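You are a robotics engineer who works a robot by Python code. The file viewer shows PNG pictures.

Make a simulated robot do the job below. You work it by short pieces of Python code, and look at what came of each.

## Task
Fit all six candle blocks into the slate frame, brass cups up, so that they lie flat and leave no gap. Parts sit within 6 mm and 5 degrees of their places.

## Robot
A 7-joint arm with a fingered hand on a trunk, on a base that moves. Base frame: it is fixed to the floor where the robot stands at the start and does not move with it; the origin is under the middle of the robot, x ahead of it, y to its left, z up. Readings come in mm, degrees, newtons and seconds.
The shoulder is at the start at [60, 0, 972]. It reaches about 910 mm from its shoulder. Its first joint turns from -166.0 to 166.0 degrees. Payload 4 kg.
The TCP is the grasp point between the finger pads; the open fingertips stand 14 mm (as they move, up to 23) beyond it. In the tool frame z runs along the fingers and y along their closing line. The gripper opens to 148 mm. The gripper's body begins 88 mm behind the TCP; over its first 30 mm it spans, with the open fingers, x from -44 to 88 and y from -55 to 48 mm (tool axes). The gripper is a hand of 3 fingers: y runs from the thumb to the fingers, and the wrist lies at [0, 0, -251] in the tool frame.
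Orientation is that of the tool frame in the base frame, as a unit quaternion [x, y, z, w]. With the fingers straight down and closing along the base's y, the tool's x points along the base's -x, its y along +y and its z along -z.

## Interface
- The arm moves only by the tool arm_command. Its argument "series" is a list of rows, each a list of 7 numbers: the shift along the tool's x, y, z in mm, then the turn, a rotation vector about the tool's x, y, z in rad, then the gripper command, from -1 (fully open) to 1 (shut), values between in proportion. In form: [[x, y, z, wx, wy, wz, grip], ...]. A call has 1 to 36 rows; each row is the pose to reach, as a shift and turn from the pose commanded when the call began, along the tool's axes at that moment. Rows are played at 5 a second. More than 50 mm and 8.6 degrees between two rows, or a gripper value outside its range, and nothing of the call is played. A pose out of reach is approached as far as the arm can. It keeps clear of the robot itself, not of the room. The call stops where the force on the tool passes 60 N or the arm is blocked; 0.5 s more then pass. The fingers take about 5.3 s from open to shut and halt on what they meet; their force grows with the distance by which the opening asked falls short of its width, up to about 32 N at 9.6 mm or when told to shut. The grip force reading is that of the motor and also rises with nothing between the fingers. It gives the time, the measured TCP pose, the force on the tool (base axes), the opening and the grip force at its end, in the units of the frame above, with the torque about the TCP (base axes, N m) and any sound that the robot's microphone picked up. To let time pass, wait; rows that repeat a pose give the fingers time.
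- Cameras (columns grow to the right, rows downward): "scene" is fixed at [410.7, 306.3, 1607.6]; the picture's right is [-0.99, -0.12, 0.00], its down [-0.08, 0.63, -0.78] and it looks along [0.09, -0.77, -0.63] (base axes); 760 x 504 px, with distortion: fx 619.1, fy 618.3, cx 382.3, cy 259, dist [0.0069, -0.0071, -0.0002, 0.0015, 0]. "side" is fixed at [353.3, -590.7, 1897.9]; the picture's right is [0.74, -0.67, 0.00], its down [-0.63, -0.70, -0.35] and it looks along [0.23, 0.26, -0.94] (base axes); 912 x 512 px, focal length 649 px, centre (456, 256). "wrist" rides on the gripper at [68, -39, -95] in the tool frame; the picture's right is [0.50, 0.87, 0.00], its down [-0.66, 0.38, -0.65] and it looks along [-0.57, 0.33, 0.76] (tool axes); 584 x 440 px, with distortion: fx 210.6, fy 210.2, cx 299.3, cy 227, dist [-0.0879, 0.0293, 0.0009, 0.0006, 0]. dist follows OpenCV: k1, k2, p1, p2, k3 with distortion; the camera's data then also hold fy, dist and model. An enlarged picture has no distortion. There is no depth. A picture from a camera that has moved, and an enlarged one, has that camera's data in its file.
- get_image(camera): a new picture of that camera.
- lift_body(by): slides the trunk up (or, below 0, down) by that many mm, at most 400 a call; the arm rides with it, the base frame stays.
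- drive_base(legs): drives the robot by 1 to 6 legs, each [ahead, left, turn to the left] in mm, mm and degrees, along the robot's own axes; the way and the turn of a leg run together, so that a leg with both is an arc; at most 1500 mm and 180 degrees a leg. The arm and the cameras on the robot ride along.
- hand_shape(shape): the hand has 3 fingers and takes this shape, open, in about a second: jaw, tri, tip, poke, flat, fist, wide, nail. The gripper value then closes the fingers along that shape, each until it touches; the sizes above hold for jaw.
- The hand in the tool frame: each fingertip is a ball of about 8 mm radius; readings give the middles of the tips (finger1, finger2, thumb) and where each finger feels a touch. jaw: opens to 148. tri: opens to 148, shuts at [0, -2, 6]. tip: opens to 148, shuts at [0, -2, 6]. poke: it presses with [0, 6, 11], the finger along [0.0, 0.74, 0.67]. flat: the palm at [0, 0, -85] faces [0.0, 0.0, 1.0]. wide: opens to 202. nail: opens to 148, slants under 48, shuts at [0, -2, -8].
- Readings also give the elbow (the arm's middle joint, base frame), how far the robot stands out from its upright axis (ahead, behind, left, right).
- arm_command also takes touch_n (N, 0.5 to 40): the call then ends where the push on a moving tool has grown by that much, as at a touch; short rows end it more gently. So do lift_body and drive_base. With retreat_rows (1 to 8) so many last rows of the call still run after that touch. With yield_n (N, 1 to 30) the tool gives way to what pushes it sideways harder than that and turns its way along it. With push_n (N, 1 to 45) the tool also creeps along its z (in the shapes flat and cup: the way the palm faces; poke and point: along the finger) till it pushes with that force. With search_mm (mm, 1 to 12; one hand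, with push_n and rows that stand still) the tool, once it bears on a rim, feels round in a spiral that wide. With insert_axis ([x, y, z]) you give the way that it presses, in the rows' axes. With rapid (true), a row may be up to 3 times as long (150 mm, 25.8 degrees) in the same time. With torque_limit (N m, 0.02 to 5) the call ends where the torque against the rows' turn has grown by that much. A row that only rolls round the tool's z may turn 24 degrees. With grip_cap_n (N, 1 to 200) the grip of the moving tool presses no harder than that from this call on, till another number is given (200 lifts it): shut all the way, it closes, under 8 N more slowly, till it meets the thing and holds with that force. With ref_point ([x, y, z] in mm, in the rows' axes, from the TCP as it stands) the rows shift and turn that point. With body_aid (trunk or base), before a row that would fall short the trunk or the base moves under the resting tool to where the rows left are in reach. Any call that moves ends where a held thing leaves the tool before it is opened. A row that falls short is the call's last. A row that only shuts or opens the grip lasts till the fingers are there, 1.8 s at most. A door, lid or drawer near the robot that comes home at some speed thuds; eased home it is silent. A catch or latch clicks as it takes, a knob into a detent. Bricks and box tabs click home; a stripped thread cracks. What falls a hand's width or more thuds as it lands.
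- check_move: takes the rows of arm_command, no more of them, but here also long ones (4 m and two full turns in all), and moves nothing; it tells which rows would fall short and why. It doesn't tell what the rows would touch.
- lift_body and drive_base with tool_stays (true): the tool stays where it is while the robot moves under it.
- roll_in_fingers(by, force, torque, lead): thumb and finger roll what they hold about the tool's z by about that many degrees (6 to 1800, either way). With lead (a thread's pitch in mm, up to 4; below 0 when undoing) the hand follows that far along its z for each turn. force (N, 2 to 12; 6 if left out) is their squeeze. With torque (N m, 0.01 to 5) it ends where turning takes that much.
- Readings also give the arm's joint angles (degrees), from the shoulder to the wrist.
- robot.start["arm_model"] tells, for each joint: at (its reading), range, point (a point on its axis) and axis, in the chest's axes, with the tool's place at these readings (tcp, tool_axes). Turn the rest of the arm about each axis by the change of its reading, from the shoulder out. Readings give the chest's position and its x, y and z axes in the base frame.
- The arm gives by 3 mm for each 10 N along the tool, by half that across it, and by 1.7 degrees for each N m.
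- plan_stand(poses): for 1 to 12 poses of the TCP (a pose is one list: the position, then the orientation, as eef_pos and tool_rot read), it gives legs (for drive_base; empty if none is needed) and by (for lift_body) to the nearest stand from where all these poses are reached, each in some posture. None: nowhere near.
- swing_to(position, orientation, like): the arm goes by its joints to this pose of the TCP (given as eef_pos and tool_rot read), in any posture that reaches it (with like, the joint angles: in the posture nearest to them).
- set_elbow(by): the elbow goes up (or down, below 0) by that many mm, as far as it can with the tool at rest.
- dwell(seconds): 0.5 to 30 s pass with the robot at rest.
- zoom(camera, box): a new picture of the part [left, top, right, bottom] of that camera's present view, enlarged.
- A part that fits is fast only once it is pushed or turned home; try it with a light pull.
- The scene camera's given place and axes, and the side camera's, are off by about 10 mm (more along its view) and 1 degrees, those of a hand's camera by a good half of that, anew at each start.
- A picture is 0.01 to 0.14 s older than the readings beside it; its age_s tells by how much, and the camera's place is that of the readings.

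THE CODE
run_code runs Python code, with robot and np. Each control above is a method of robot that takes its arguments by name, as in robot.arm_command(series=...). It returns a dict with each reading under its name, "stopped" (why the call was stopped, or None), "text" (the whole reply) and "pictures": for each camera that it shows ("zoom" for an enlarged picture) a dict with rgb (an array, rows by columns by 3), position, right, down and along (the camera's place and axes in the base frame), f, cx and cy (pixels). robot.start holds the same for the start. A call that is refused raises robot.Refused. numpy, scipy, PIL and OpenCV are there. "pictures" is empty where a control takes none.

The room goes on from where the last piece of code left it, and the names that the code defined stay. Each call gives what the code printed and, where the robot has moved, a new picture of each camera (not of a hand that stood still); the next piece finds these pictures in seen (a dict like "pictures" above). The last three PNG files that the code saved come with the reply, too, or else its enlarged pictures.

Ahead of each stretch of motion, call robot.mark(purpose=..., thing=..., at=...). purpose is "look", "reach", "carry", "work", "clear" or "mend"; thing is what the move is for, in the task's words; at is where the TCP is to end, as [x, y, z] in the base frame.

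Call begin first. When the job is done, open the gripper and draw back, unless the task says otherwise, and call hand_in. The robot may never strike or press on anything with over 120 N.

Request:
begin()

```text
The code runs in /workdir/runs/start0.
t: 0.0
eef_pos: [110.8, -291.1, 1096.8]
tool_rot: [0.0, 1.0, 0.0, 0.0]
force: [0.3, 0.0, 0.6]
torque: [-0.04, 0.01, 0.0]
width: 147.8
gripper_force: 0.0
shape: jaw
fingertips: [[71.0, 40.9, 6.0], [-71.4, 40.8, 5.8], [-0.4, -82.3, 6.7]]
joint angles: [1.7, -25.3, -53.7, 100.4, -20.2, 94.9, -144.4]
elbow: [-65.4, -25.4, 1285.5]
trunk travel left (down, up): [-407.0, 183.0]
robot x, y, heading: [0.8, 0.3, -0.1]
stands out: [261.0, 285.0, 350.0, 383.0]
chest position: [0.8, -0.5, 971.7]
chest axes: [[1.0, 0.0, 0.0001], [0.0, 1.0, 0.0], [-0.0001, 0.0, 1.0]]
at 0 s; pictures: scene, wrist, side
```

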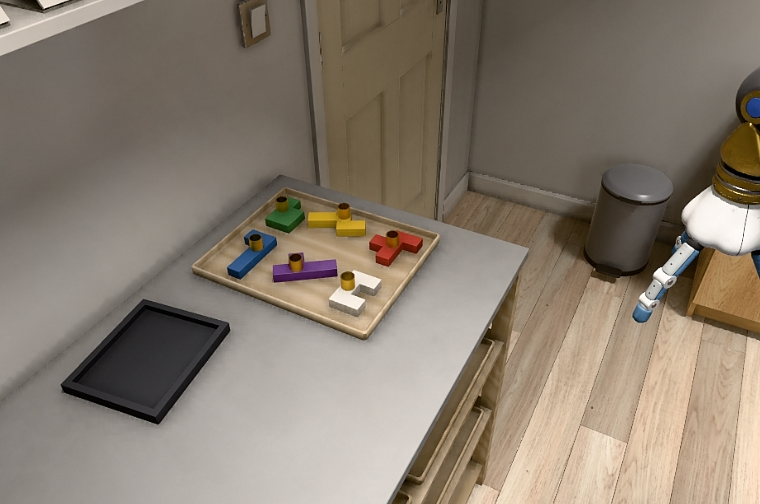

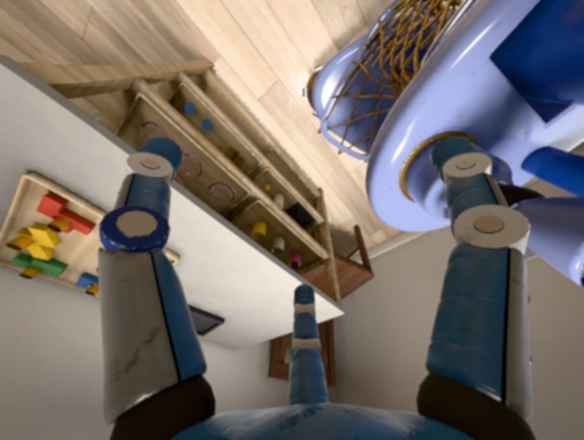

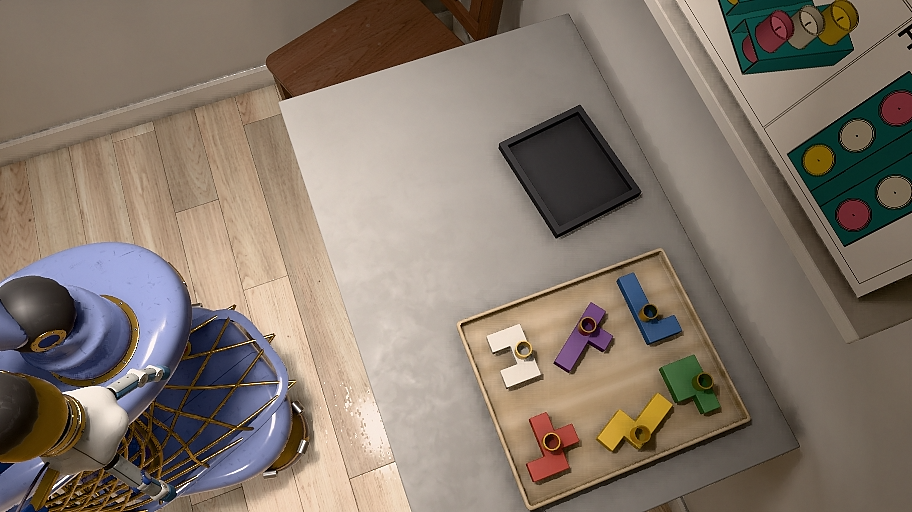

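```python
import cv2, json
from PIL import Image
s=robot.start
print({k:v for k,v in s.items() if k not in('pictures','text')})
for k,p in s['pictures'].items(): print(k,{a:b for a,b in p.items() if a!='rgb'})
z1=robot.zoom(camera='side',box=[450,240,760,512])
z2=robot.zoom(camera='side',box=[480,90,660,250])
z3=robot.zoom(camera='scene',box=[180,170,450,350])
for z in(z1,z2,z3):
    p=z['pictures']['zoom'];print(p['rgb'].shape,{a:b for a,b in p.items() if a!='rgb'})
```

```text
{'stopped': None, 't': 0.0, 'eef_pos': [110.8, -291.1, 1096.8], 'tool_rot': [0.0, 1.0, 0.0, 0.0], 'force': [0.3, 0.0, 0.6], 'torque': [-0.04, 0.01, 0.0], 'width': 147.8, 'gripper_force': 0.0, 'shape': 'jaw', 'fingertips': [[71.0, 40.9, 6.0], [-71.4, 40.8, 5.8], [-0.4, -82.3, 6.7]], 'joint angles': [1.7, -25.3, -53.7, 100.4, -20.2, 94.9, -144.4], 'elbow': [-65.4, -25.4, 1285.5], 'trunk travel left (down, up)': [-407.0, 183.0], 'robot x, y, heading': [0.8, 0.3, -0.1], 'stands out': [261.0, 285.0, 350.0, 383.0], 'chest position': [0.8, -0.5, 971.7], 'chest axes': [[1.0, 0.0, 0.0001], [0.0, 1.0, 0.0], [-0.0001, 0.0, 1.0]], 'arm_model': {'at': [1.69, -25.34, -53.67, 100.43, -20.24, 94.92, -144.37], 'range': [[-164.0, 164.0], [-84.0, 118.0], [-147.0, 147.0], [2.0, 147.0], [-164.0, 164.0], [-115.0, 115.0], [-172.0, 172.0]], 'point': [[60.1, 0.0, -161.7], [60.1, 0.0, 0.2], [16.9, 1.3, 91.5], [-65.2, -25.7, 313.7], [-17.1, -114.5, 356.7], [110.5, -292.6, 375.5], [110.5, -292.6, 305.5]], 'axis': [[-0.0001, 0.0, -1.0], [0.0294, 0.9996, 0.0], [-0.4277, 0.0126, 0.9038], [0.7453, 0.5707, 0.3448], [0.5804, -0.8098, 0.0856], [0.8128, 0.5826, 0.0001], [0.0, 0.0001, -1.0]], 'slides': [False, False, False, False, False, False, False], 'tcp': [110.5, -292.6, 124.8], 'tool_axes': [[-1.0, 0.0, 0.0], [0.0, 1.0, 0.0001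], [0.0, 0.0001, -1.0]]}}
scene {'position': array([ 410.7,  306.3, 1607.6]), 'right': array([-0.9926, -0.1216,  0.    ]), 'down': array([-0.0768,  0.6266, -0.7756]), 'along': array([ 0.0943, -0.7698, -0.6313]), 'f': 619.1, 'cx': 382.3, 'cy': 259.0, 'fy': 618.3, 'dist': array([ 0.0069, -0.0071, -0.0002,  0.0015,  0.    ]), 'model': 'radial', 'age_s': 0.096}
wrist {'position': array([  43. , -330.8, 1192.3]), 'right': array([-0.4996,  0.8662,  0.0009]), 'down': array([0.6561, 0.3777, 0.6534]), 'along': array([ 0.5657,  0.327 , -0.757 ]), 'f': 210.6, 'cx': 299.3, 'cy': 227.0, 'fy': 210.2, 'dist': array([-0.0879,  0.0293,  0.0009,  0.0006,  0.    ]), 'model': 'radial', 'age_s': 0.093}
side {'position': array([ 353.3, -590.7, 1897.9]), 'right': array([ 0.7446, -0.6675,  0.    ]), 'down': array([-0.6251, -0.6974, -0.3505]), 'along': array([ 0.234 ,  0.261 , -0.9366]), 'f': 649.4, 'cx': 456.0, 'cy': 256.0, 'age_s': 0.091}
(512, 912, 3) {'position': array([ 353.3, -590.7, 1897.9]), 'right': array([ 0.7446, -0.6675,  0.    ]), 'down': array([-0.6251, -0.6974, -0.3505]), 'along': array([ 0.234 ,  0.261 , -0.9366]), 'f': 1222.5, 'cx': 175.5, 'cy': 30.1, 'age_s': 0.091}
(512, 912, 3) {'position': array([ 353.3, -590.7, 1897.9]), 'right': array([ 0.7446, -0.6675,  0.    ]), 'down': array([-0.6251, -0.6974, -0.3505]), 'along': array([ 0.234 ,  0.261 , -0.9366]), 'f': 2078.2, 'cx': 91.2, 'cy': 531.2, 'age_s': 0.091}
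(505, 760, 3) {'position': array([ 410.7,  306.3, 1607.6]), 'right': array([-0.9926, -0.1216,  0.    ]), 'down': array([-0.0768,  0.6266, -0.7756]), 'along': array([ 0.0943, -0.7698, -0.6313]), 'f': 1732.4, 'cx': 568.5, 'cy': 249.3, 'age_s': 0.096}
at 0 s; pictures: 002_zoom.png, 003_zoom.png, 004_zoom.png
```

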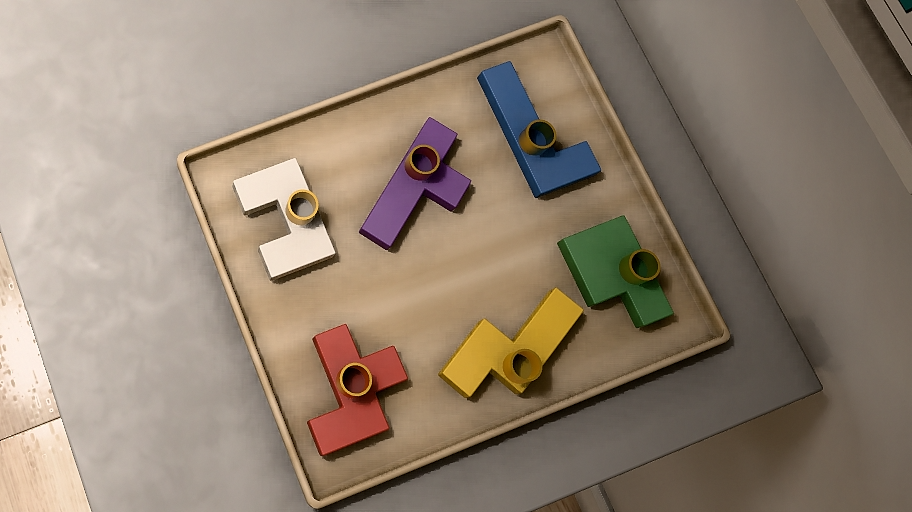

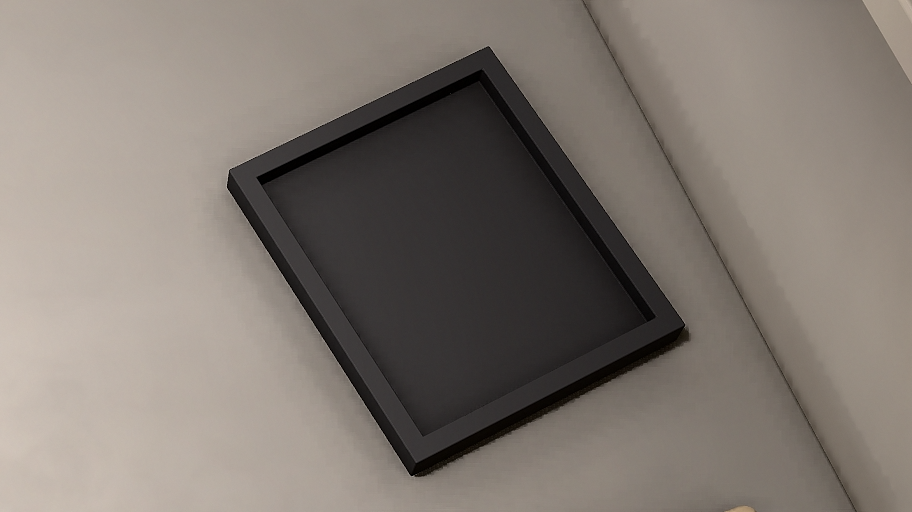

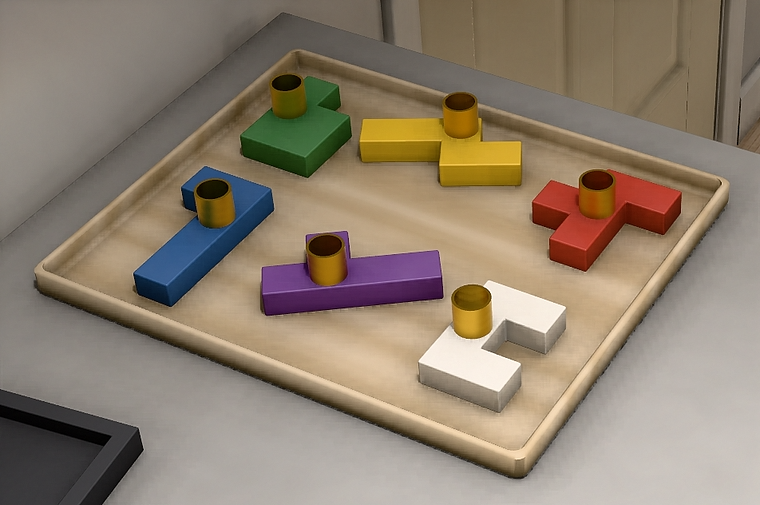

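```python
Z={}
def zoom(cam,c,w,name):
    W,H={'side':(912,512),'scene':(760,504),'wrist':(584,440)}[cam]
    h=w*H/W
    l=min(max(c[0]-w/2,0),W-w); t=min(max(c[1]-h/2,0),H-h)
    p=robot.zoom(camera=cam,box=[l,t,l+w,t+h])['pictures']['zoom']
    p['cam']=cam
    Z[name]=p
    return p
zoom('side',(555,345),190,'sd_UY'); zoom('side',(675,345),270,'sd_LP'); zoom('side',(600,440),190,'sd_FN')
for k in Z: print(k,Z[k]['f'],Z[k]['cx'],Z[k]['cy'])
```

```text
sd_UY 3117.3 -19.2 -171.2
sd_LP 2193.3 -283.6 -44.6
sd_FN 3117.3 -235.2 -627.2
at 0 s; pictures: 005_zoom.png, 006_zoom.png, 007_zoom.png
```

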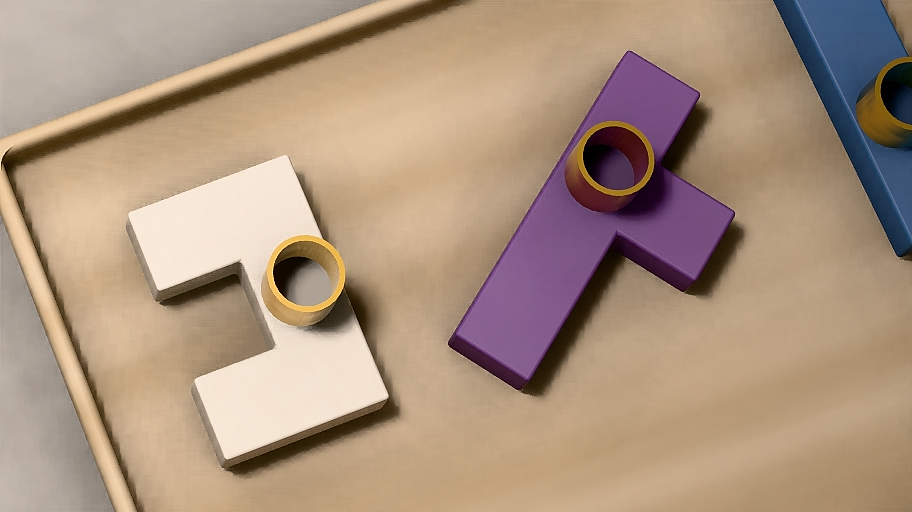

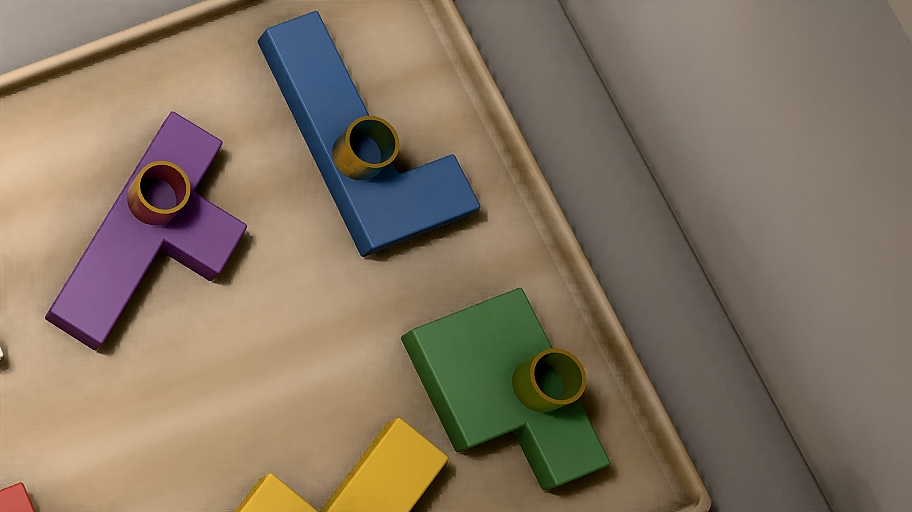

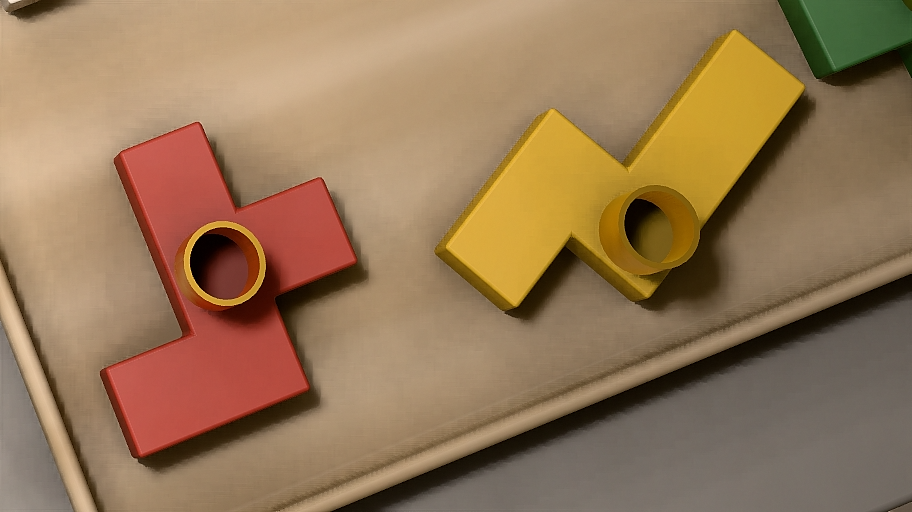

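```python
zoom('scene',(330,280),130,'sc_UY'); zoom('scene',(280,238),140,'sc_LP'); zoom('scene',(365,232),130,'sc_FN')
```

```text
at 0 s; pictures: 008_zoom.png, 009_zoom.png, 010_zoom.png
```

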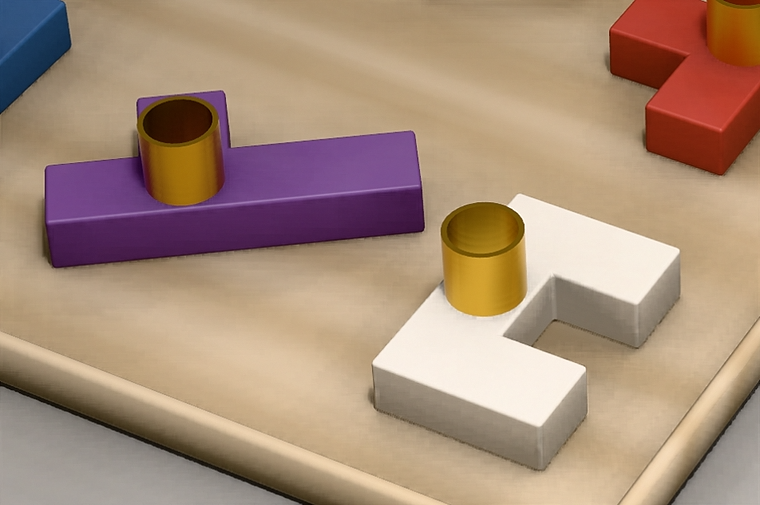

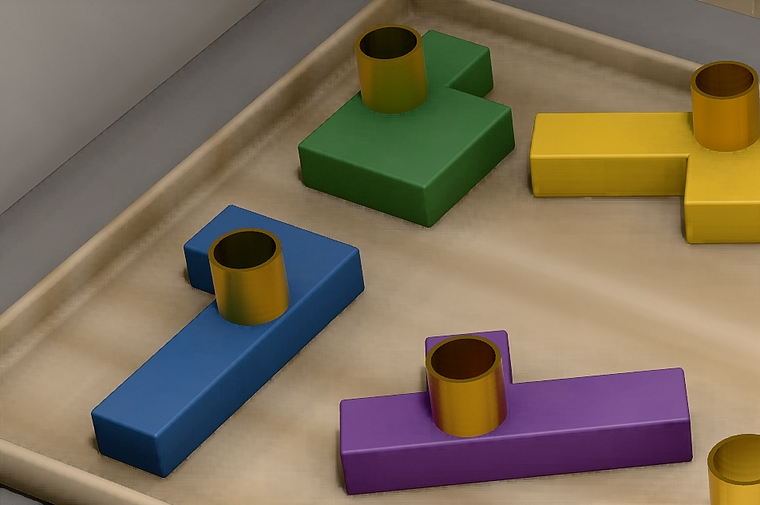

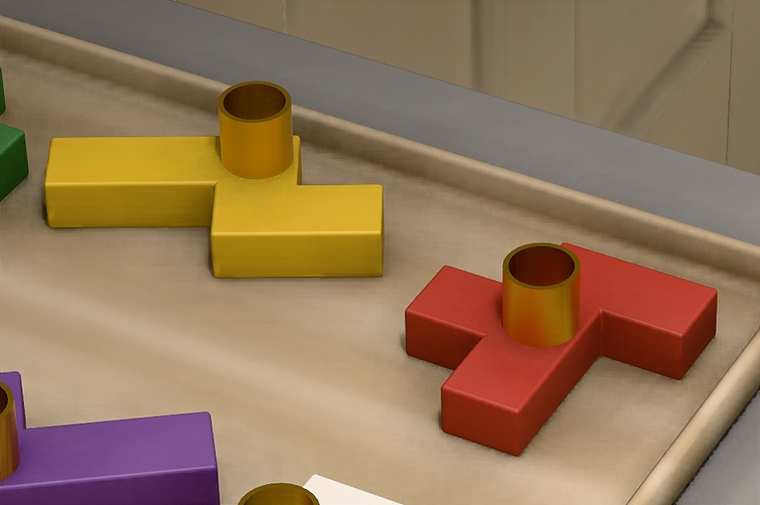

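```python
zoom('scene',(146,360),200,'sc_fr'); zoom('side',(570,170),260,'sd_fr'); zoom('scene',(380,252),760,'sc_all')
```

```text
at 0 s; pictures: 011_zoom.png, 012_zoom.png, 013_zoom.png
```

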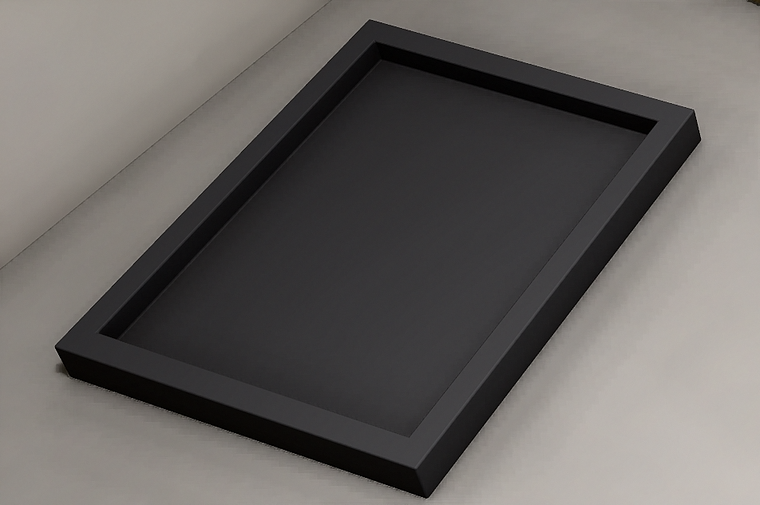

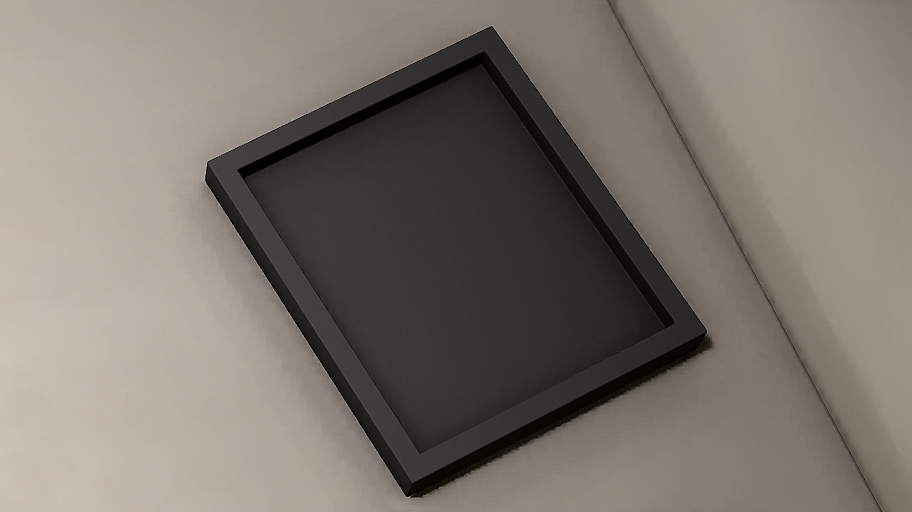

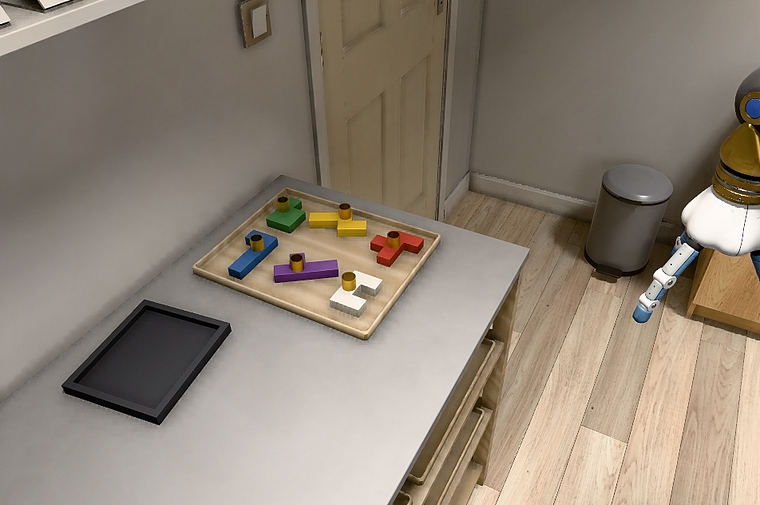

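```python
def ray(p,uv):
    x=(uv[0]-p['cx'])/p['f']; y=(uv[1]-p['cy'])/p.get('fy',p['f'])
    if 'dist' in p and p['dist'] is not None:
        K=np.array([[p['f'],0,p['cx']],[0,p['fy'],p['cy']],[0,0,1]])
        x,y=cv2.undistortPoints(np.array([[uv]],float),K,np.array(p['dist']))[0,0]
    d=np.array(p['along'])+x*np.array(p['right'])+y*np.array(p['down'])
    return np.array(p['position'],float),d/np.linalg.norm(d)
def tri(obs):
    A=np.zeros((3,3));b=np.zeros(3);R=[ray(p,uv) for p,uv in obs]
    for o,d in R:
        M=np.eye(3)-np.outer(d,d);A+=M;b+=M@o
    X=np.linalg.solve(A,b)
    return X,[np.linalg.norm(np.cross(X-o,d)) for o,d in R]
def onz(p,uv,z):
    o,d=ray(p,uv);return o+d*(z-o[2])/d[2]
M={
'U':('sd_UY','sc_UY',[((288,155),(373,363)),((129,213),(540,427)),((158,291),(586,366)),((241,261),(503,335)),((275,346),(554,276)),((194,379),(638,304)),((226,461),(680,250)),((388,398),(519,194))]),
'Y':('sd_UY','sc_UY',[((629,50),(48,224)),((700,93),(46,166)),((735,212),(137,97)),((694,280),(225,91)),((617,233),(231,148)),((528,379),(414,130)),((452,336),(421,188))]),
'L':('sd_LP','sc_LP',[((267,29),(157,437)),((318,11),(92,412)),((455,154),(184,245)),((480,208),(231,205)),((371,250),(359,248))]),
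'P':('sd_LP','sc_LP',[((411,331),(425,189)),((522,288),(299,147)),((610,463),(431,30)),((555,486),(489,47)),((526,425),(447,87)),((466,448),(511,106))]),
'F':('sd_FN','sc_FN',[((120,153),(518,413)),((200,122),(441,385)),((237,210),(484,337)),((322,177),(405,311)),((357,261),(446,266)),((310,390),(565,243)),((141,457),(717,290)),((106,369),(683,337)),((193,334),(602,310))]),
'N':('sd_FN','sc_FN',[((734,30),(46,184)),((805,87),(52,139)),((646,297),(300,136)),((571,233),(300,185)),((514,307),(382,184)),((443,249),(383,232)),((553,108),(212,233)),((627,168),(216,182))]),
'fo':('sd_fr','sc_fr',[((492,26),(55,346)),((208,162),(417,470)),((412,484),(694,110)),((707,332),(370,19))]),
'fi':('sd_fr','sc_fr',[((485,51),(99,333)),((237,170),(410,437)),((420,453),(658,121)),((675,323),(376,41))]),
'fb':('sd_fr','sc_fr',[((205,180),(427,498)),((408,496),(701,140))]),
'cupUY':('sd_UY','sc_UY',[((306,274),(483,229)),((616,158),(179,120))]),
'cupLP':('sd_LP','sc_LP',[((372,141),(245,249)),((558,376),(388,42))]),
'cupFN':('sd_FN','sc_FN',[((224,264),(541,265)),((659,225),(255,101))]),
}
np.set_printoptions(precision=1,suppress=True,linewidth=150)
T={}
for k,(a,b,l) in M.items():
    T[k]=np.array([tri([(Z[a],u),(Z[b],v)])[0] for u,v in l])
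    print(k)
    for i,(u,v) in enumerate(l):
        X,e=tri([(Z[a],u),(Z[b],v)]);print('  ',X,np.array(e),round(np.linalg.norm(T[k][i]-T[k][i-1]),1))
```

```text
U
   [ 602.2 -462.9  879.3] [4.2 4.2] 86.5
   [ 549.  -441.8  879.4] [4.2 4.2] 57.3
   [ 538.6 -467.6  880.6] [3.6 3.6] 27.8
   [ 565.6 -478.6  880.2] [4. 4.] 29.1
   [ 554.4 -506.6  880.3] [4. 4.] 30.1
   [ 527.3 -496.7  880.6] [3.9 3.9] 28.9
   [ 517.3 -523.   880.3] [3.4 3.4] 28.1
   [ 570.6 -543.5  880.2] [3.5 3.5] 57.1
Y
   [ 714.2 -513.9  878.7] [4.1 4.1] 116.8
   [ 721.3 -540.4  879.3] [3.7 3.7] 27.5
   [ 700.2 -576.5  880.3] [3.2 3.2] 41.8
   [ 673.1 -583.2  880.2] [3.5 3.5] 27.9
   [ 665.3 -555.2  880.1] [3.9 3.9] 29.1
   [ 608.6 -569.6  881.2] [3.6 3.6] 58.4
   [ 601.1 -543.   879.9] [3. 3.] 27.7
L
   [ 778.8 -515.8  878.1] [4.2 4.2] 116.3
   [ 804.6 -526.1  877.8] [4. 4.] 27.8
   [ 799.9 -619.2  879.1] [3.5 3.5] 93.3
   [ 789.4 -644.8  879. ] [3. 3.] 27.6
   [ 735.7 -623.8  879.8] [2.7 2.7] 57.6
P
   [ 721.  -662.1  879.6] [2.8 2.8] 56.7
   [ 774.7 -683.3  879.1] [3.2 3.2] 57.8
   [ 742.7 -762.8  881.5] [2.6 2.6] 85.7
   [ 716.6 -752.7  882. ] [2. 2.] 28.0
   [ 727.6 -726.1  880.7] [2.6 2.6] 28.8
   [ 699.4 -714.5  882. ] [2. 2.] 30.5
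F
   [ 511.  -580.3  881.1] [3.5 3.5] 58.8
   [ 536.8 -590.5  881.9] [3.3 3.3] 27.8
   [ 526.3 -617.7  881.3] [3.4 3.4] 29.2
   [ 553.7 -628.5  881.2] [3.3 3.3] 29.5
   [ 543.4 -653.9  881.8] [3.3 3.3] 27.4
   [ 505.1 -671.1  882. ] [3.1 3.1] 42.1
   [ 452.3 -650.1  882.7] [3.1 3.1] 56.8
   [ 461.9 -624.4  882.1] [3.5 3.5] 27.5
   [ 489.4 -635.   882.6] [3.4 3.4] 29.4
N
   [ 686.1 -684.9  881.2] [2.8 2.8] 58.6
   [ 689.8 -712.2  880.7] [2.7 2.7] 27.6
   [ 603.3 -721.8  882.6] [2.8 2.8] 87.0
   [ 599.3 -692.9  882.6] [3.5 3.5] 29.2
   [ 570.5 -696.3  882.8] [2.6 2.6] 29.1
   [ 566.5 -669.4  882.4] [2.9 2.9] 27.2
   [ 624.1 -662.7  881.9] [3. 3.] 58.0
   [ 627.8 -691.1  882.6] [3. 3.] 28.7
fo
   [ 974.4 -236.6  870.3] [6. 6.] 202.0
   [ 806.5 -196.2  871.1] [6.1 6.1] 172.7
   [ 759.3 -392.6  872.8] [4.2 4.2] 202.0
   [ 926.9 -433.   871.8] [4.5 4.5] 172.4
fi
   [ 960.4 -244.9  870.4] [6.1 6.1] 179.2
   [ 814.4 -209.8  872. ] [5.7 5.7] 150.1
   [ 773.1 -383.8  873.2] [4.6 4.6] 178.8
   [ 918.2 -419.   872.1] [4.8 4.8] 149.3
fb
   [ 806.3 -196.1  853.5] [5.7 5.7] 201.7
   [ 759.8 -392.4  854.5] [5. 5.] 201.7
cupUY
   [ 573.7 -498.3  904.1] [3.6 3.6] 109.8
   [ 675.8 -538.5  903.9] [3.7 3.7] 109.8
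cupLP
   [ 765.1 -588.4  903.6] [3.4 3.4] 131.2
   [ 746.1 -718.2  905. ] [2.5 2.5] 131.2
cupFN
   [ 508.2 -625.7  906.2] [2.9 2.9] 134.9
   [ 615.9 -707.   906.5] [3. 3.] 134.9
at 0 s; pictures: none, as the robot has not moved
```

```python
S0=robot.start['pictures']
for uv in [(279,101),(410,511),(570,14),(799,446),(600,60),(740,330)]: print('side',uv,onz(S0['side'],uv,854))
for uv in [(528,249),(390,503),(281,175),(0,403)]: print('scene',uv,onz(S0['scene'],uv,854))
# cells of each piece, from outlines
cups={'U':T['cupUY'][0],'Y':T['cupUY'][1],'L':T['cupLP'][0],'P':T['cupLP'][1],'F':T['cupFN'][0],'N':T['cupFN'][1]}
def ang(v): return np.degrees(np.arctan2(v[1],v[0]))
yaw0={'U':ang(T['U'][0]-T['U'][7])-90,'Y':ang(T['Y'][0]-T['Y'][6]),'L':ang(T['L'][0]-T['L'][4])-90,'P':ang(T['P'][1]-T['P'][2])-90,'F':ang(T['F'][1]-T['F'][5])-90,'N':ang(T['N'][1]-T['N'][2])}
def R2(a):
    a=np.radians(a);return np.array([[np.cos(a),-np.sin(a)],[np.sin(a),np.cos(a)]])
for k in cups:
    print(k,round(yaw0[k],1),((T[k][:,:2]-cups[k][:2])@R2(yaw0[k])/29).round(1).tolist())
print(ang(T['fi'][0]-T['fi'][1]))
```

```text
side (279, 101) [573.9 155.1 854. ]
side (410, 511) [ 290.9 -557.2  854. ]
side (570, 14) [1127.4  -67.8  854. ]
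side (799, 446) [ 799.7 -887.7  854. ]
side (600, 60) [1091.8 -184.3  854. ]
side (740, 330) [ 875.4 -708.7  854. ]
scene (528, 249) [ 243.  -678.4  854. ]
scene (390, 503) [ 452.4 -115.2  854. ]
scene (281, 175) [ 793.6 -890.2  854. ]
scene (0, 403) [1051.2 -202.8  854. ]
U -21.4 [[0.5, 1.5], [-1.5, 1.5], [-1.5, 0.5], [-0.5, 0.5], [-0.5, -0.5], [-1.5, -0.5], [-1.5, -1.5], [0.5, -1.5]]
Y 14.4 [[1.5, 0.5], [1.5, -0.5], [0.5, -1.5], [-0.5, -1.5], [-0.5, -0.5], [-2.5, -0.5], [-2.5, 0.5]]
L -21.7 [[-0.5, 2.5], [0.5, 2.5], [1.5, -0.5], [1.5, -1.5], [-0.5, -1.5]]
P -21.9 [[-1.5, 1.5], [0.5, 1.5], [0.5, -1.5], [-0.5, -1.5], [-0.5, -0.5], [-1.5, -0.5]]
F -21.5 [[-0.5, 1.5], [0.5, 1.5], [0.5, 0.5], [1.5, 0.5], [1.5, -0.5], [0.5, -1.5], [-1.5, -1.5], [-1.5, -0.5], [-0.5, -0.5]]
N 6.3 [[2.5, 0.5], [2.5, -0.5], [-0.5, -0.5], [-0.5, 0.5], [-1.5, 0.5], [-1.6, 1.5], [0.4, 1.5], [0.5, 0.5]]
-13.505124829679874
at 0 s; pictures: none, as the robot has not moved
```

```python
CELLS={'U':[(0,0),(0,1),(0,-1),(-1,1),(-1,-1)],'Y':[(0,0),(1,0),(-1,0),(-2,0),(0,-1)],'L':[(0,0),(0,1),(0,2),(0,-1),(1,-1)],
'P':[(0,0),(0,1),(-1,1),(-1,0),(0,-1)],'F':[(0,0),(0,1),(1,0),(0,-1),(-1,-1)],'N':[(0,0),(1,0),(2,0),(0,1),(-1,1)]}
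def rotc(c,k):
    for _ in range(k%4): c=[(-y,x) for x,y in c]
    return c
sols=[]
def solve(g,left,pl):
    if not left: sols.append((dict(g),dict(pl)));return
    e=next((x,y) for y in range(6) for x in range(5) if (x,y) not in g)
    for n in left:
        for k in range(4):
            c=rotc(CELLS[n],k)
            for a in c:
                o=(e[0]-a[0],e[1]-a[1]);cs=[(o[0]+x,o[1]+y) for x,y in c]
                if all(0<=x<5 and 0<=y<6 and (x,y) not in g for x,y in cs):
                    solve({**g,**{q:n for q in cs}},[m for m in left if m!=n],{**pl,n:(o,k)})
solve({},list(CELLS),{})
for g,pl in sols:
    print(pl,{n:round((-13.5+90*k-yaw0[n]+180)%360-180) for n,(o,k) in pl.items()})
    for y in range(5,-1,-1): print(' '.join(g[x,y] if pl[g[x,y]][0]==(x,y) else g[x,y].lower() for x in range(5)))
```

```text
{'Y': ((0, 2), 1), 'L': ((3, 0), 1), 'U': ((2, 2), 0), 'N': ((4, 2), 1), 'F': ((3, 4), 2), 'P': ((1, 5), 1)} {'Y': 62, 'L': 98, 'U': 8, 'N': 70, 'F': -172, 'P': 98}
p P p f f
p p f F n
y u u f n
Y y U n N
y u u n l
y l l L l
{'F': ((1, 1), 0), 'P': ((3, 0), 3), 'N': ((0, 3), 3), 'U': ((2, 3), 2), 'Y': ((4, 3), 3), 'L': ((1, 5), 3)} {'F': 8, 'P': -82, 'N': -110, 'U': -172, 'Y': -118, 'L': -82}
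l L l l y
l n u u y
N n U y Y
n f u u y
n F f p p
f f p P p
at 0 s; pictures: none, as the robot has not moved
```

```python
from scipy.spatial.transform import Rotation as Rot
RD=Rot.from_quat([0,1,0,0])
def Rdown(yaw): return Rot.from_euler('z',yaw,degrees=True)*RD
nw=np.array([np.cos(np.radians(-21.7)),np.sin(np.radians(-21.7))]); tw=np.array([-nw[1],nw[0]])
FC=T['fi'].mean(0)[:2]
def cellxy(c): return FC+R2(-13.5)@(29*(np.array(c)-[2,2.5]))
def ps(l):
    try:
        r=robot.plan_stand(poses=[list(map(float,p))+list(Rdown(y).as_quat()) for p,y in l]);return r['text']
    except robot.Refused as e: return 'REF '+str(e)
for k in cups:
    p=[*cups[k][:2],900];print(k,round(p[:2]@nw),round(p[:2]@tw),ps([(p,0)]))
for k,(o,_) in sols[0][1].items():
    p=[*cellxy(o),900];print(k,round(p[:2]@nw),round(p[:2]@tw),ps([(p,0)]))
# shelf
for cam,uvs in [('side',[(650,0),(850,340),(678,0),(858,290)]),('scene',[(0,30),(85,0),(0,55),(140,0)])]:
    for uv in uvs:
        print(cam,uv,[(z,round(onz(S0[cam],uv,z)[:2]@nw),round(onz(S0[cam],uv,z)[:2]@tw)) for z in(1200,1300,1350,1400,1450)])
zoom('side',(160,370),500,'sd_rob');zoom('side',(770,170),620,'sd_shelf');zoom('wrist',(220,180),380,'wr0')
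```

```text
U 717 -251 legs: [[150.0, -150.0, 0.0]]
by: 0.0
Y 827 -250 legs: [[75.0, -375.0, 0.0]]
by: 100.0
L 928 -264 legs: [[375.0, -1050.0, 0.0]]
by: 100.0
P 959 -391 legs: [[375.0, -1050.0, 0.0]]
by: 0.0
F 704 -393 legs: [[75.0, -300.0, 0.0]]
by: 0.0
N 834 -429 legs: [[75.0, -375.0, 0.0]]
by: 100.0
Y 866 6 legs: [[225.0, 0.0, 0.0]]
by: 100.0
L 960 -39 legs: None
by: None
U 923 14 legs: None
by: None
N 981 22 legs: None
by: None
F 944 75 legs: None
by: None
P 882 96 legs: [[225.0, 0.0, 0.0]]
by: 100.0
side (650, 0) [(1200, 1009, 82), (1300, 943, 11), (1350, 909, -25), (1400, 876, -61), (1450, 843, -97)]
side (850, 340) [(1200, 1008, -414), (1300, 942, -415), (1350, 909, -415), (1400, 876, -415), (1450, 843, -415)]
side (678, 0) [(1200, 1044, 69), (1300, 973, -1), (1350, 937, -36), (1400, 902, -70), (1450, 866, -105)]
side (858, 290) [(1200, 1047, -367), (1300, 976, -375), (1350, 940, -378), (1400, 904, -382), (1450, 868, -386)]
scene (0, 30) [(1200, 1485, -261), (1300, 1186, -90), (1350, 1037, -4), (1400, 888, 81), (1450, 739, 167)]
scene (85, 0) [(1200, 1493, -470), (1300, 1192, -247), (1350, 1042, -136), (1400, 892, -25), (1450, 742, 86)]
scene (0, 55) [(1200, 1370, -178), (1300, 1100, -27), (1350, 964, 48), (1400, 829, 123), (1450, 694, 199)]
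scene (140, 0) [(1200, 1389, -526), (1300, 1114, -290), (1350, 976, -172), (1400, 839, -54), (1450, 701, 64)]
at 0 s; pictures: scene, wrist, side, 026_zoom.png, 027_zoom.png, 028_zoom.png
```

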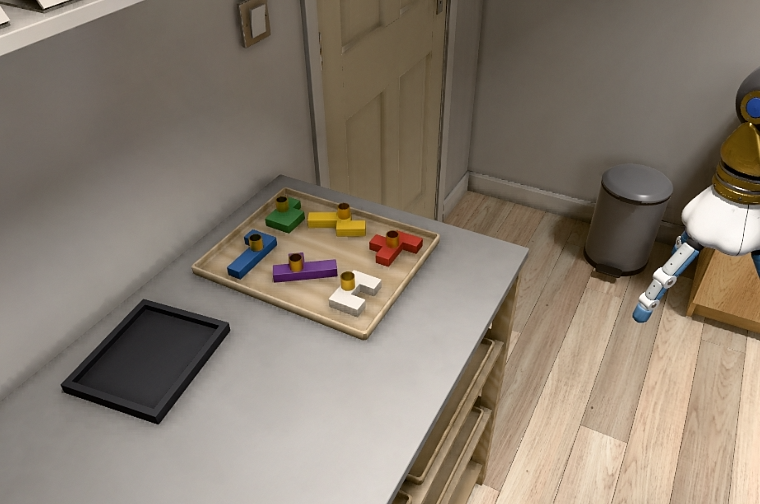

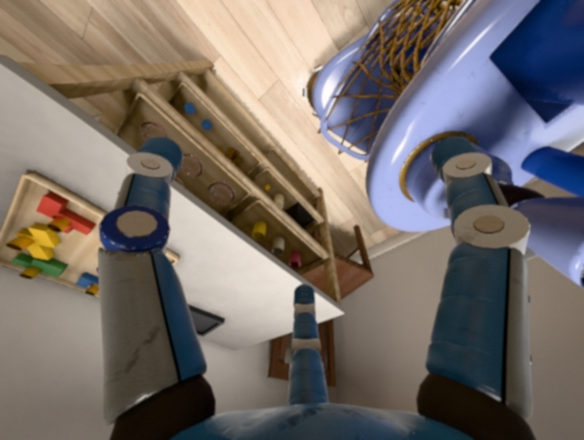

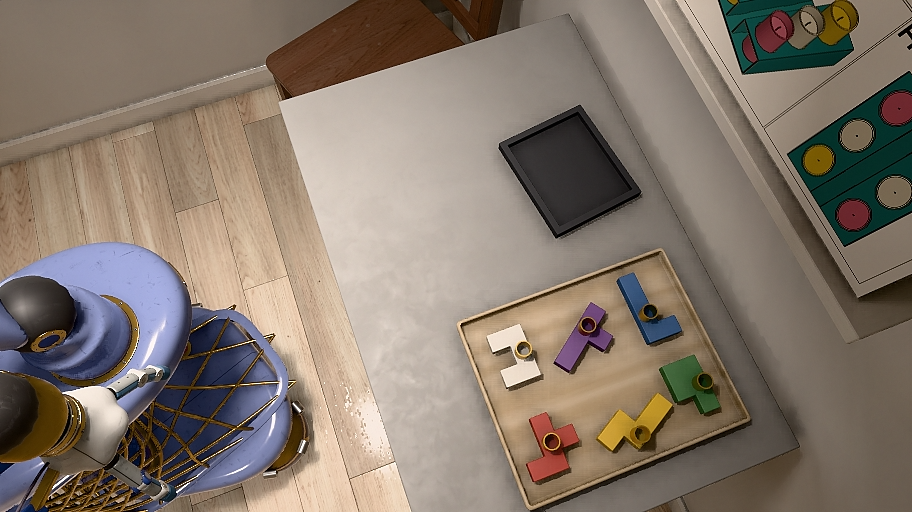

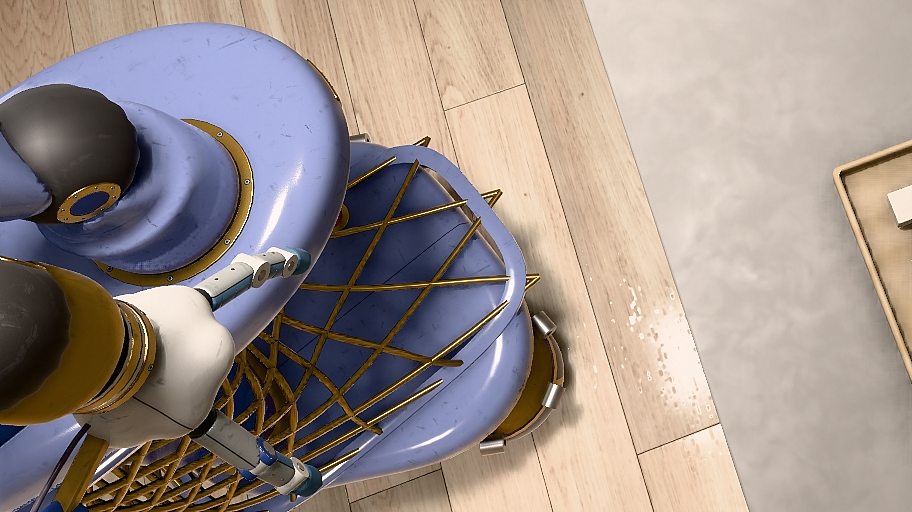

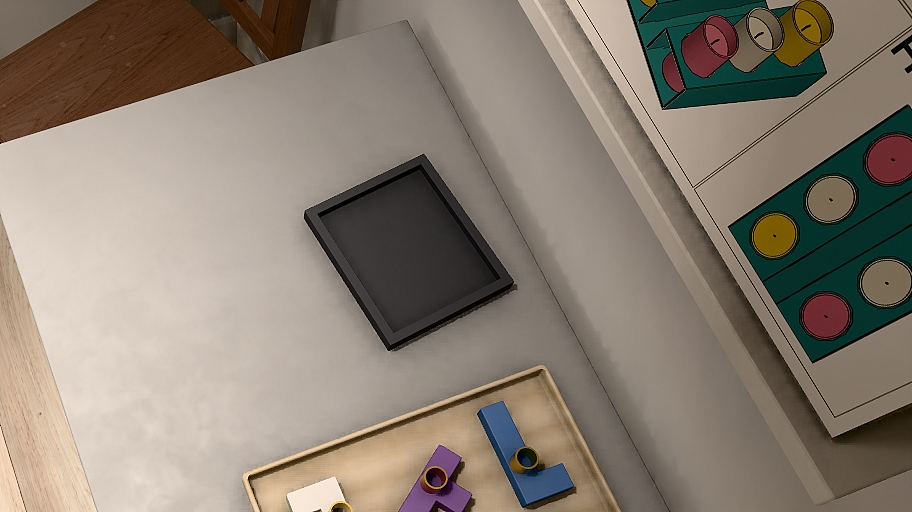

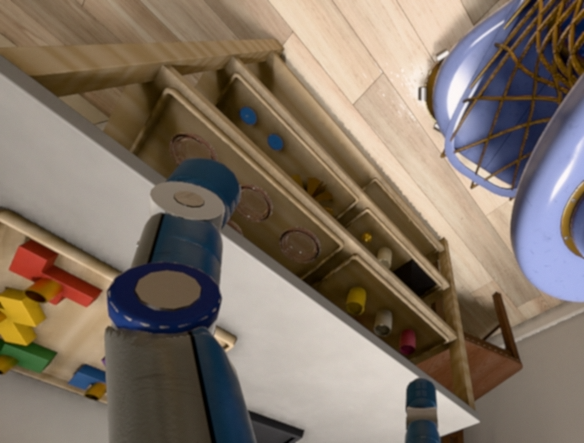

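```python
def dt(X): return np.array([X[:2]@nw,X[:2]@tw,X[2]])
print('leg foot scene',dt(onz(S0['scene'],(484,484),0)),'wrist',dt(onz(Z['wr0'],(284,48),0)))
print('left leg foot wrist',dt(onz(Z['wr0'],(446,240),0)))
for uv,z in [((565,370),50),((492,450),50),((545,318),50),((540,280),300),((525,280),300),((500,192),300),((430,140),300),((520,370),150),((450,462),150),((360,138),50)]:
    print(uv,onz(Z['sd_rob'],uv,z))
for uv in [(349,150),(300,270),(300,60),(200,22)]: print('disc',[onz(Z['sd_rob'],uv,z) for z in (700,780)])
for t in range(-450,151,50):
    out=[]
    for d in range(870,960,10):
        p=d*nw+t*tw
        r=robot.plan_stand(poses=[[float(p[0]),float(p[1]),900.0,0,1,0,0]])
        lg=r['legs']
        out.append((d,None if lg is None else (round(np.array(lg[0][:2])@nw),round(np.array(lg[0][:2])@tw),lg[0][2],round(np.linalg.norm(p-np.array(lg[0][:2])-[60,0])),r['by'])))
        if lg is None: break
    print(t,out)
zoom('scene',(470,390),340,'sc_rack');zoom('wrist',(380,130),300,'wr1')
```

```text
leg foot scene [ 476.7 -545.4    0. ] wrist [ 493.1 -509.7    0. ]
left leg foot wrist [484.1 350.6   0. ]
(565, 370) [ 168.  -193.8   50. ]
(492, 450) [  17.8 -213.1   50. ]
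(545, 318) [ 192.2 -111.6   50. ]
(540, 280) [ 239.3 -131.7  300. ]
(525, 280) [ 224.3 -118.3  300. ]
(500, 192) [271.1   1.8 300. ]
(430, 140) [242.3 127.5 300. ]
(520, 370) [ 130.1 -172.3  150. ]
(450, 462) [ -17.  -207.3  150. ]
(360, 138) [142.4 318.3  50. ]
disc [array([200.7,  -4.7, 700. ]), array([210.9, -43.8, 780. ])]
disc [array([ 93.6, -76.9, 700. ]), array([ 110.9, -111.2,  780. ])]
disc [array([217.6, 114.7, 700. ]), array([226.7,  67.6, 780. ])]
disc [array([160.8, 224.8, 700. ]), array([173.6, 170.3, 780. ])]
-450 [(870, (500, -850, 0.0, 492, 0.0)), (880, (500, -850, 0.0, 498, 0.0)), (890, (500, -850, 0.0, 505, 0.0)), (900, (500, -850, 0.0, 512, 100.0)), (910, (500, -850, 0.0, 518, 100.0)), (920, (500, -850, 0.0, 525, 100.0)), (930, (667, -865, 0.0, 444, 0.0)), (940, (667, -865, 0.0, 449, 0.0)), (950, (667, -865, 0.0, 454, 0.0))]
-400 [(870, (500, -850, 0.0, 531, 100.0)), (880, (667, -865, 0.0, 470, 0.0)), (890, (667, -865, 0.0, 473, 0.0)), (900, (667, -865, 0.0, 477, 0.0)), (910, (667, -865, 0.0, 480, 0.0)), (920, (667, -865, 0.0, 484, 0.0)), (930, (667, -865, 0.0, 489, 0.0)), (940, (667, -865, 0.0, 493, 0.0)), (950, (667, -865, 0.0, 497, 0.0))]
-350 [(870, (737, -837, 0.0, 471, 0.0)), (880, (737, -837, 0.0, 473, 0.0)), (890, (737, -837, 0.0, 475, 0.0)), (900, (737, -837, 0.0, 477, 0.0)), (910, (737, -837, 0.0, 479, 0.0)), (920, (737, -837, 0.0, 482, 0.0)), (930, (737, -837, 0.0, 485, 0.0)), (940, (737, -837, 0.0, 488, 0.0)), (950, (737, -837, 0.0, 491, 0.0))]
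-300 [(870, (208, -321, 0.0, 606, 100.0)), (880, (737, -837, 0.0, 522, 100.0)), (890, (737, -837, 0.0, 524, 100.0)), (900, (737, -837, 0.0, 526, 100.0)), (910, (737, -837, 0.0, 528, 100.0)), (920, (737, -837, 0.0, 530, 100.0)), (930, (737, -837, 0.0, 533, 100.0)), (940, (737, -837, 0.0, 535, 100.0)), (950, (737, -837, 0.0, 538, 100.0))]
-250 [(870, (208, -321, 0.0, 608, 100.0)), (880, (208, -321, 0.0, 618, 100.0)), (890, (208, -321, 0.0, 628, 100.0)), (900, (737, -837, 0.0, 575, 100.0)), (910, (737, -837, 0.0, 577, 100.0)), (920, (737, -837, 0.0, 579, 100.0)), (930, (737, -837, 0.0, 581, 100.0)), (940, (737, -837, 0.0, 584, 100.0)), (950, (737, -837, 0.0, 586, 100.0))]
-200 [(870, (208, -321, 0.0, 614, 100.0)), (880, (208, -321, 0.0, 624, 100.0)), (890, None)]
-150 [(870, (195, -84, 0.0, 626, 100.0)), (880, None)]
-100 [(870, (195, -84, 0.0, 621, 100.0)), (880, (195, -84, 0.0, 631, 100.0)), (890, None)]
-50 [(870, (195, -84, 0.0, 620, 100.0)), (880, (209, 83, 0.0, 635, 100.0)), (890, None)]
0 [(870, (209, 83, 0.0, 614, 100.0)), (880, (209, 83, 0.0, 624, 100.0)), (890, None)]
50 [(870, (209, 83, 0.0, 608, 100.0)), (880, (209, 83, 0.0, 618, 100.0)), (890, (209, 83, 0.0, 628, 100.0)), (900, None)]
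100 [(870, (209, 83, 0.0, 605, 100.0)), (880, (209, 83, 0.0, 615, 100.0)), (890, (209, 83, 0.0, 625, 100.0)), (900, None)]
150 [(870, (209, 83, 0.0, 607, 100.0)), (880, (209, 83, 0.0, 617, 100.0)), (890, (209, 83, 0.0, 627, 100.0)), (900, None)]
at 0 s; pictures: scene, wrist, side, 101_zoom.png, 102_zoom.png
```

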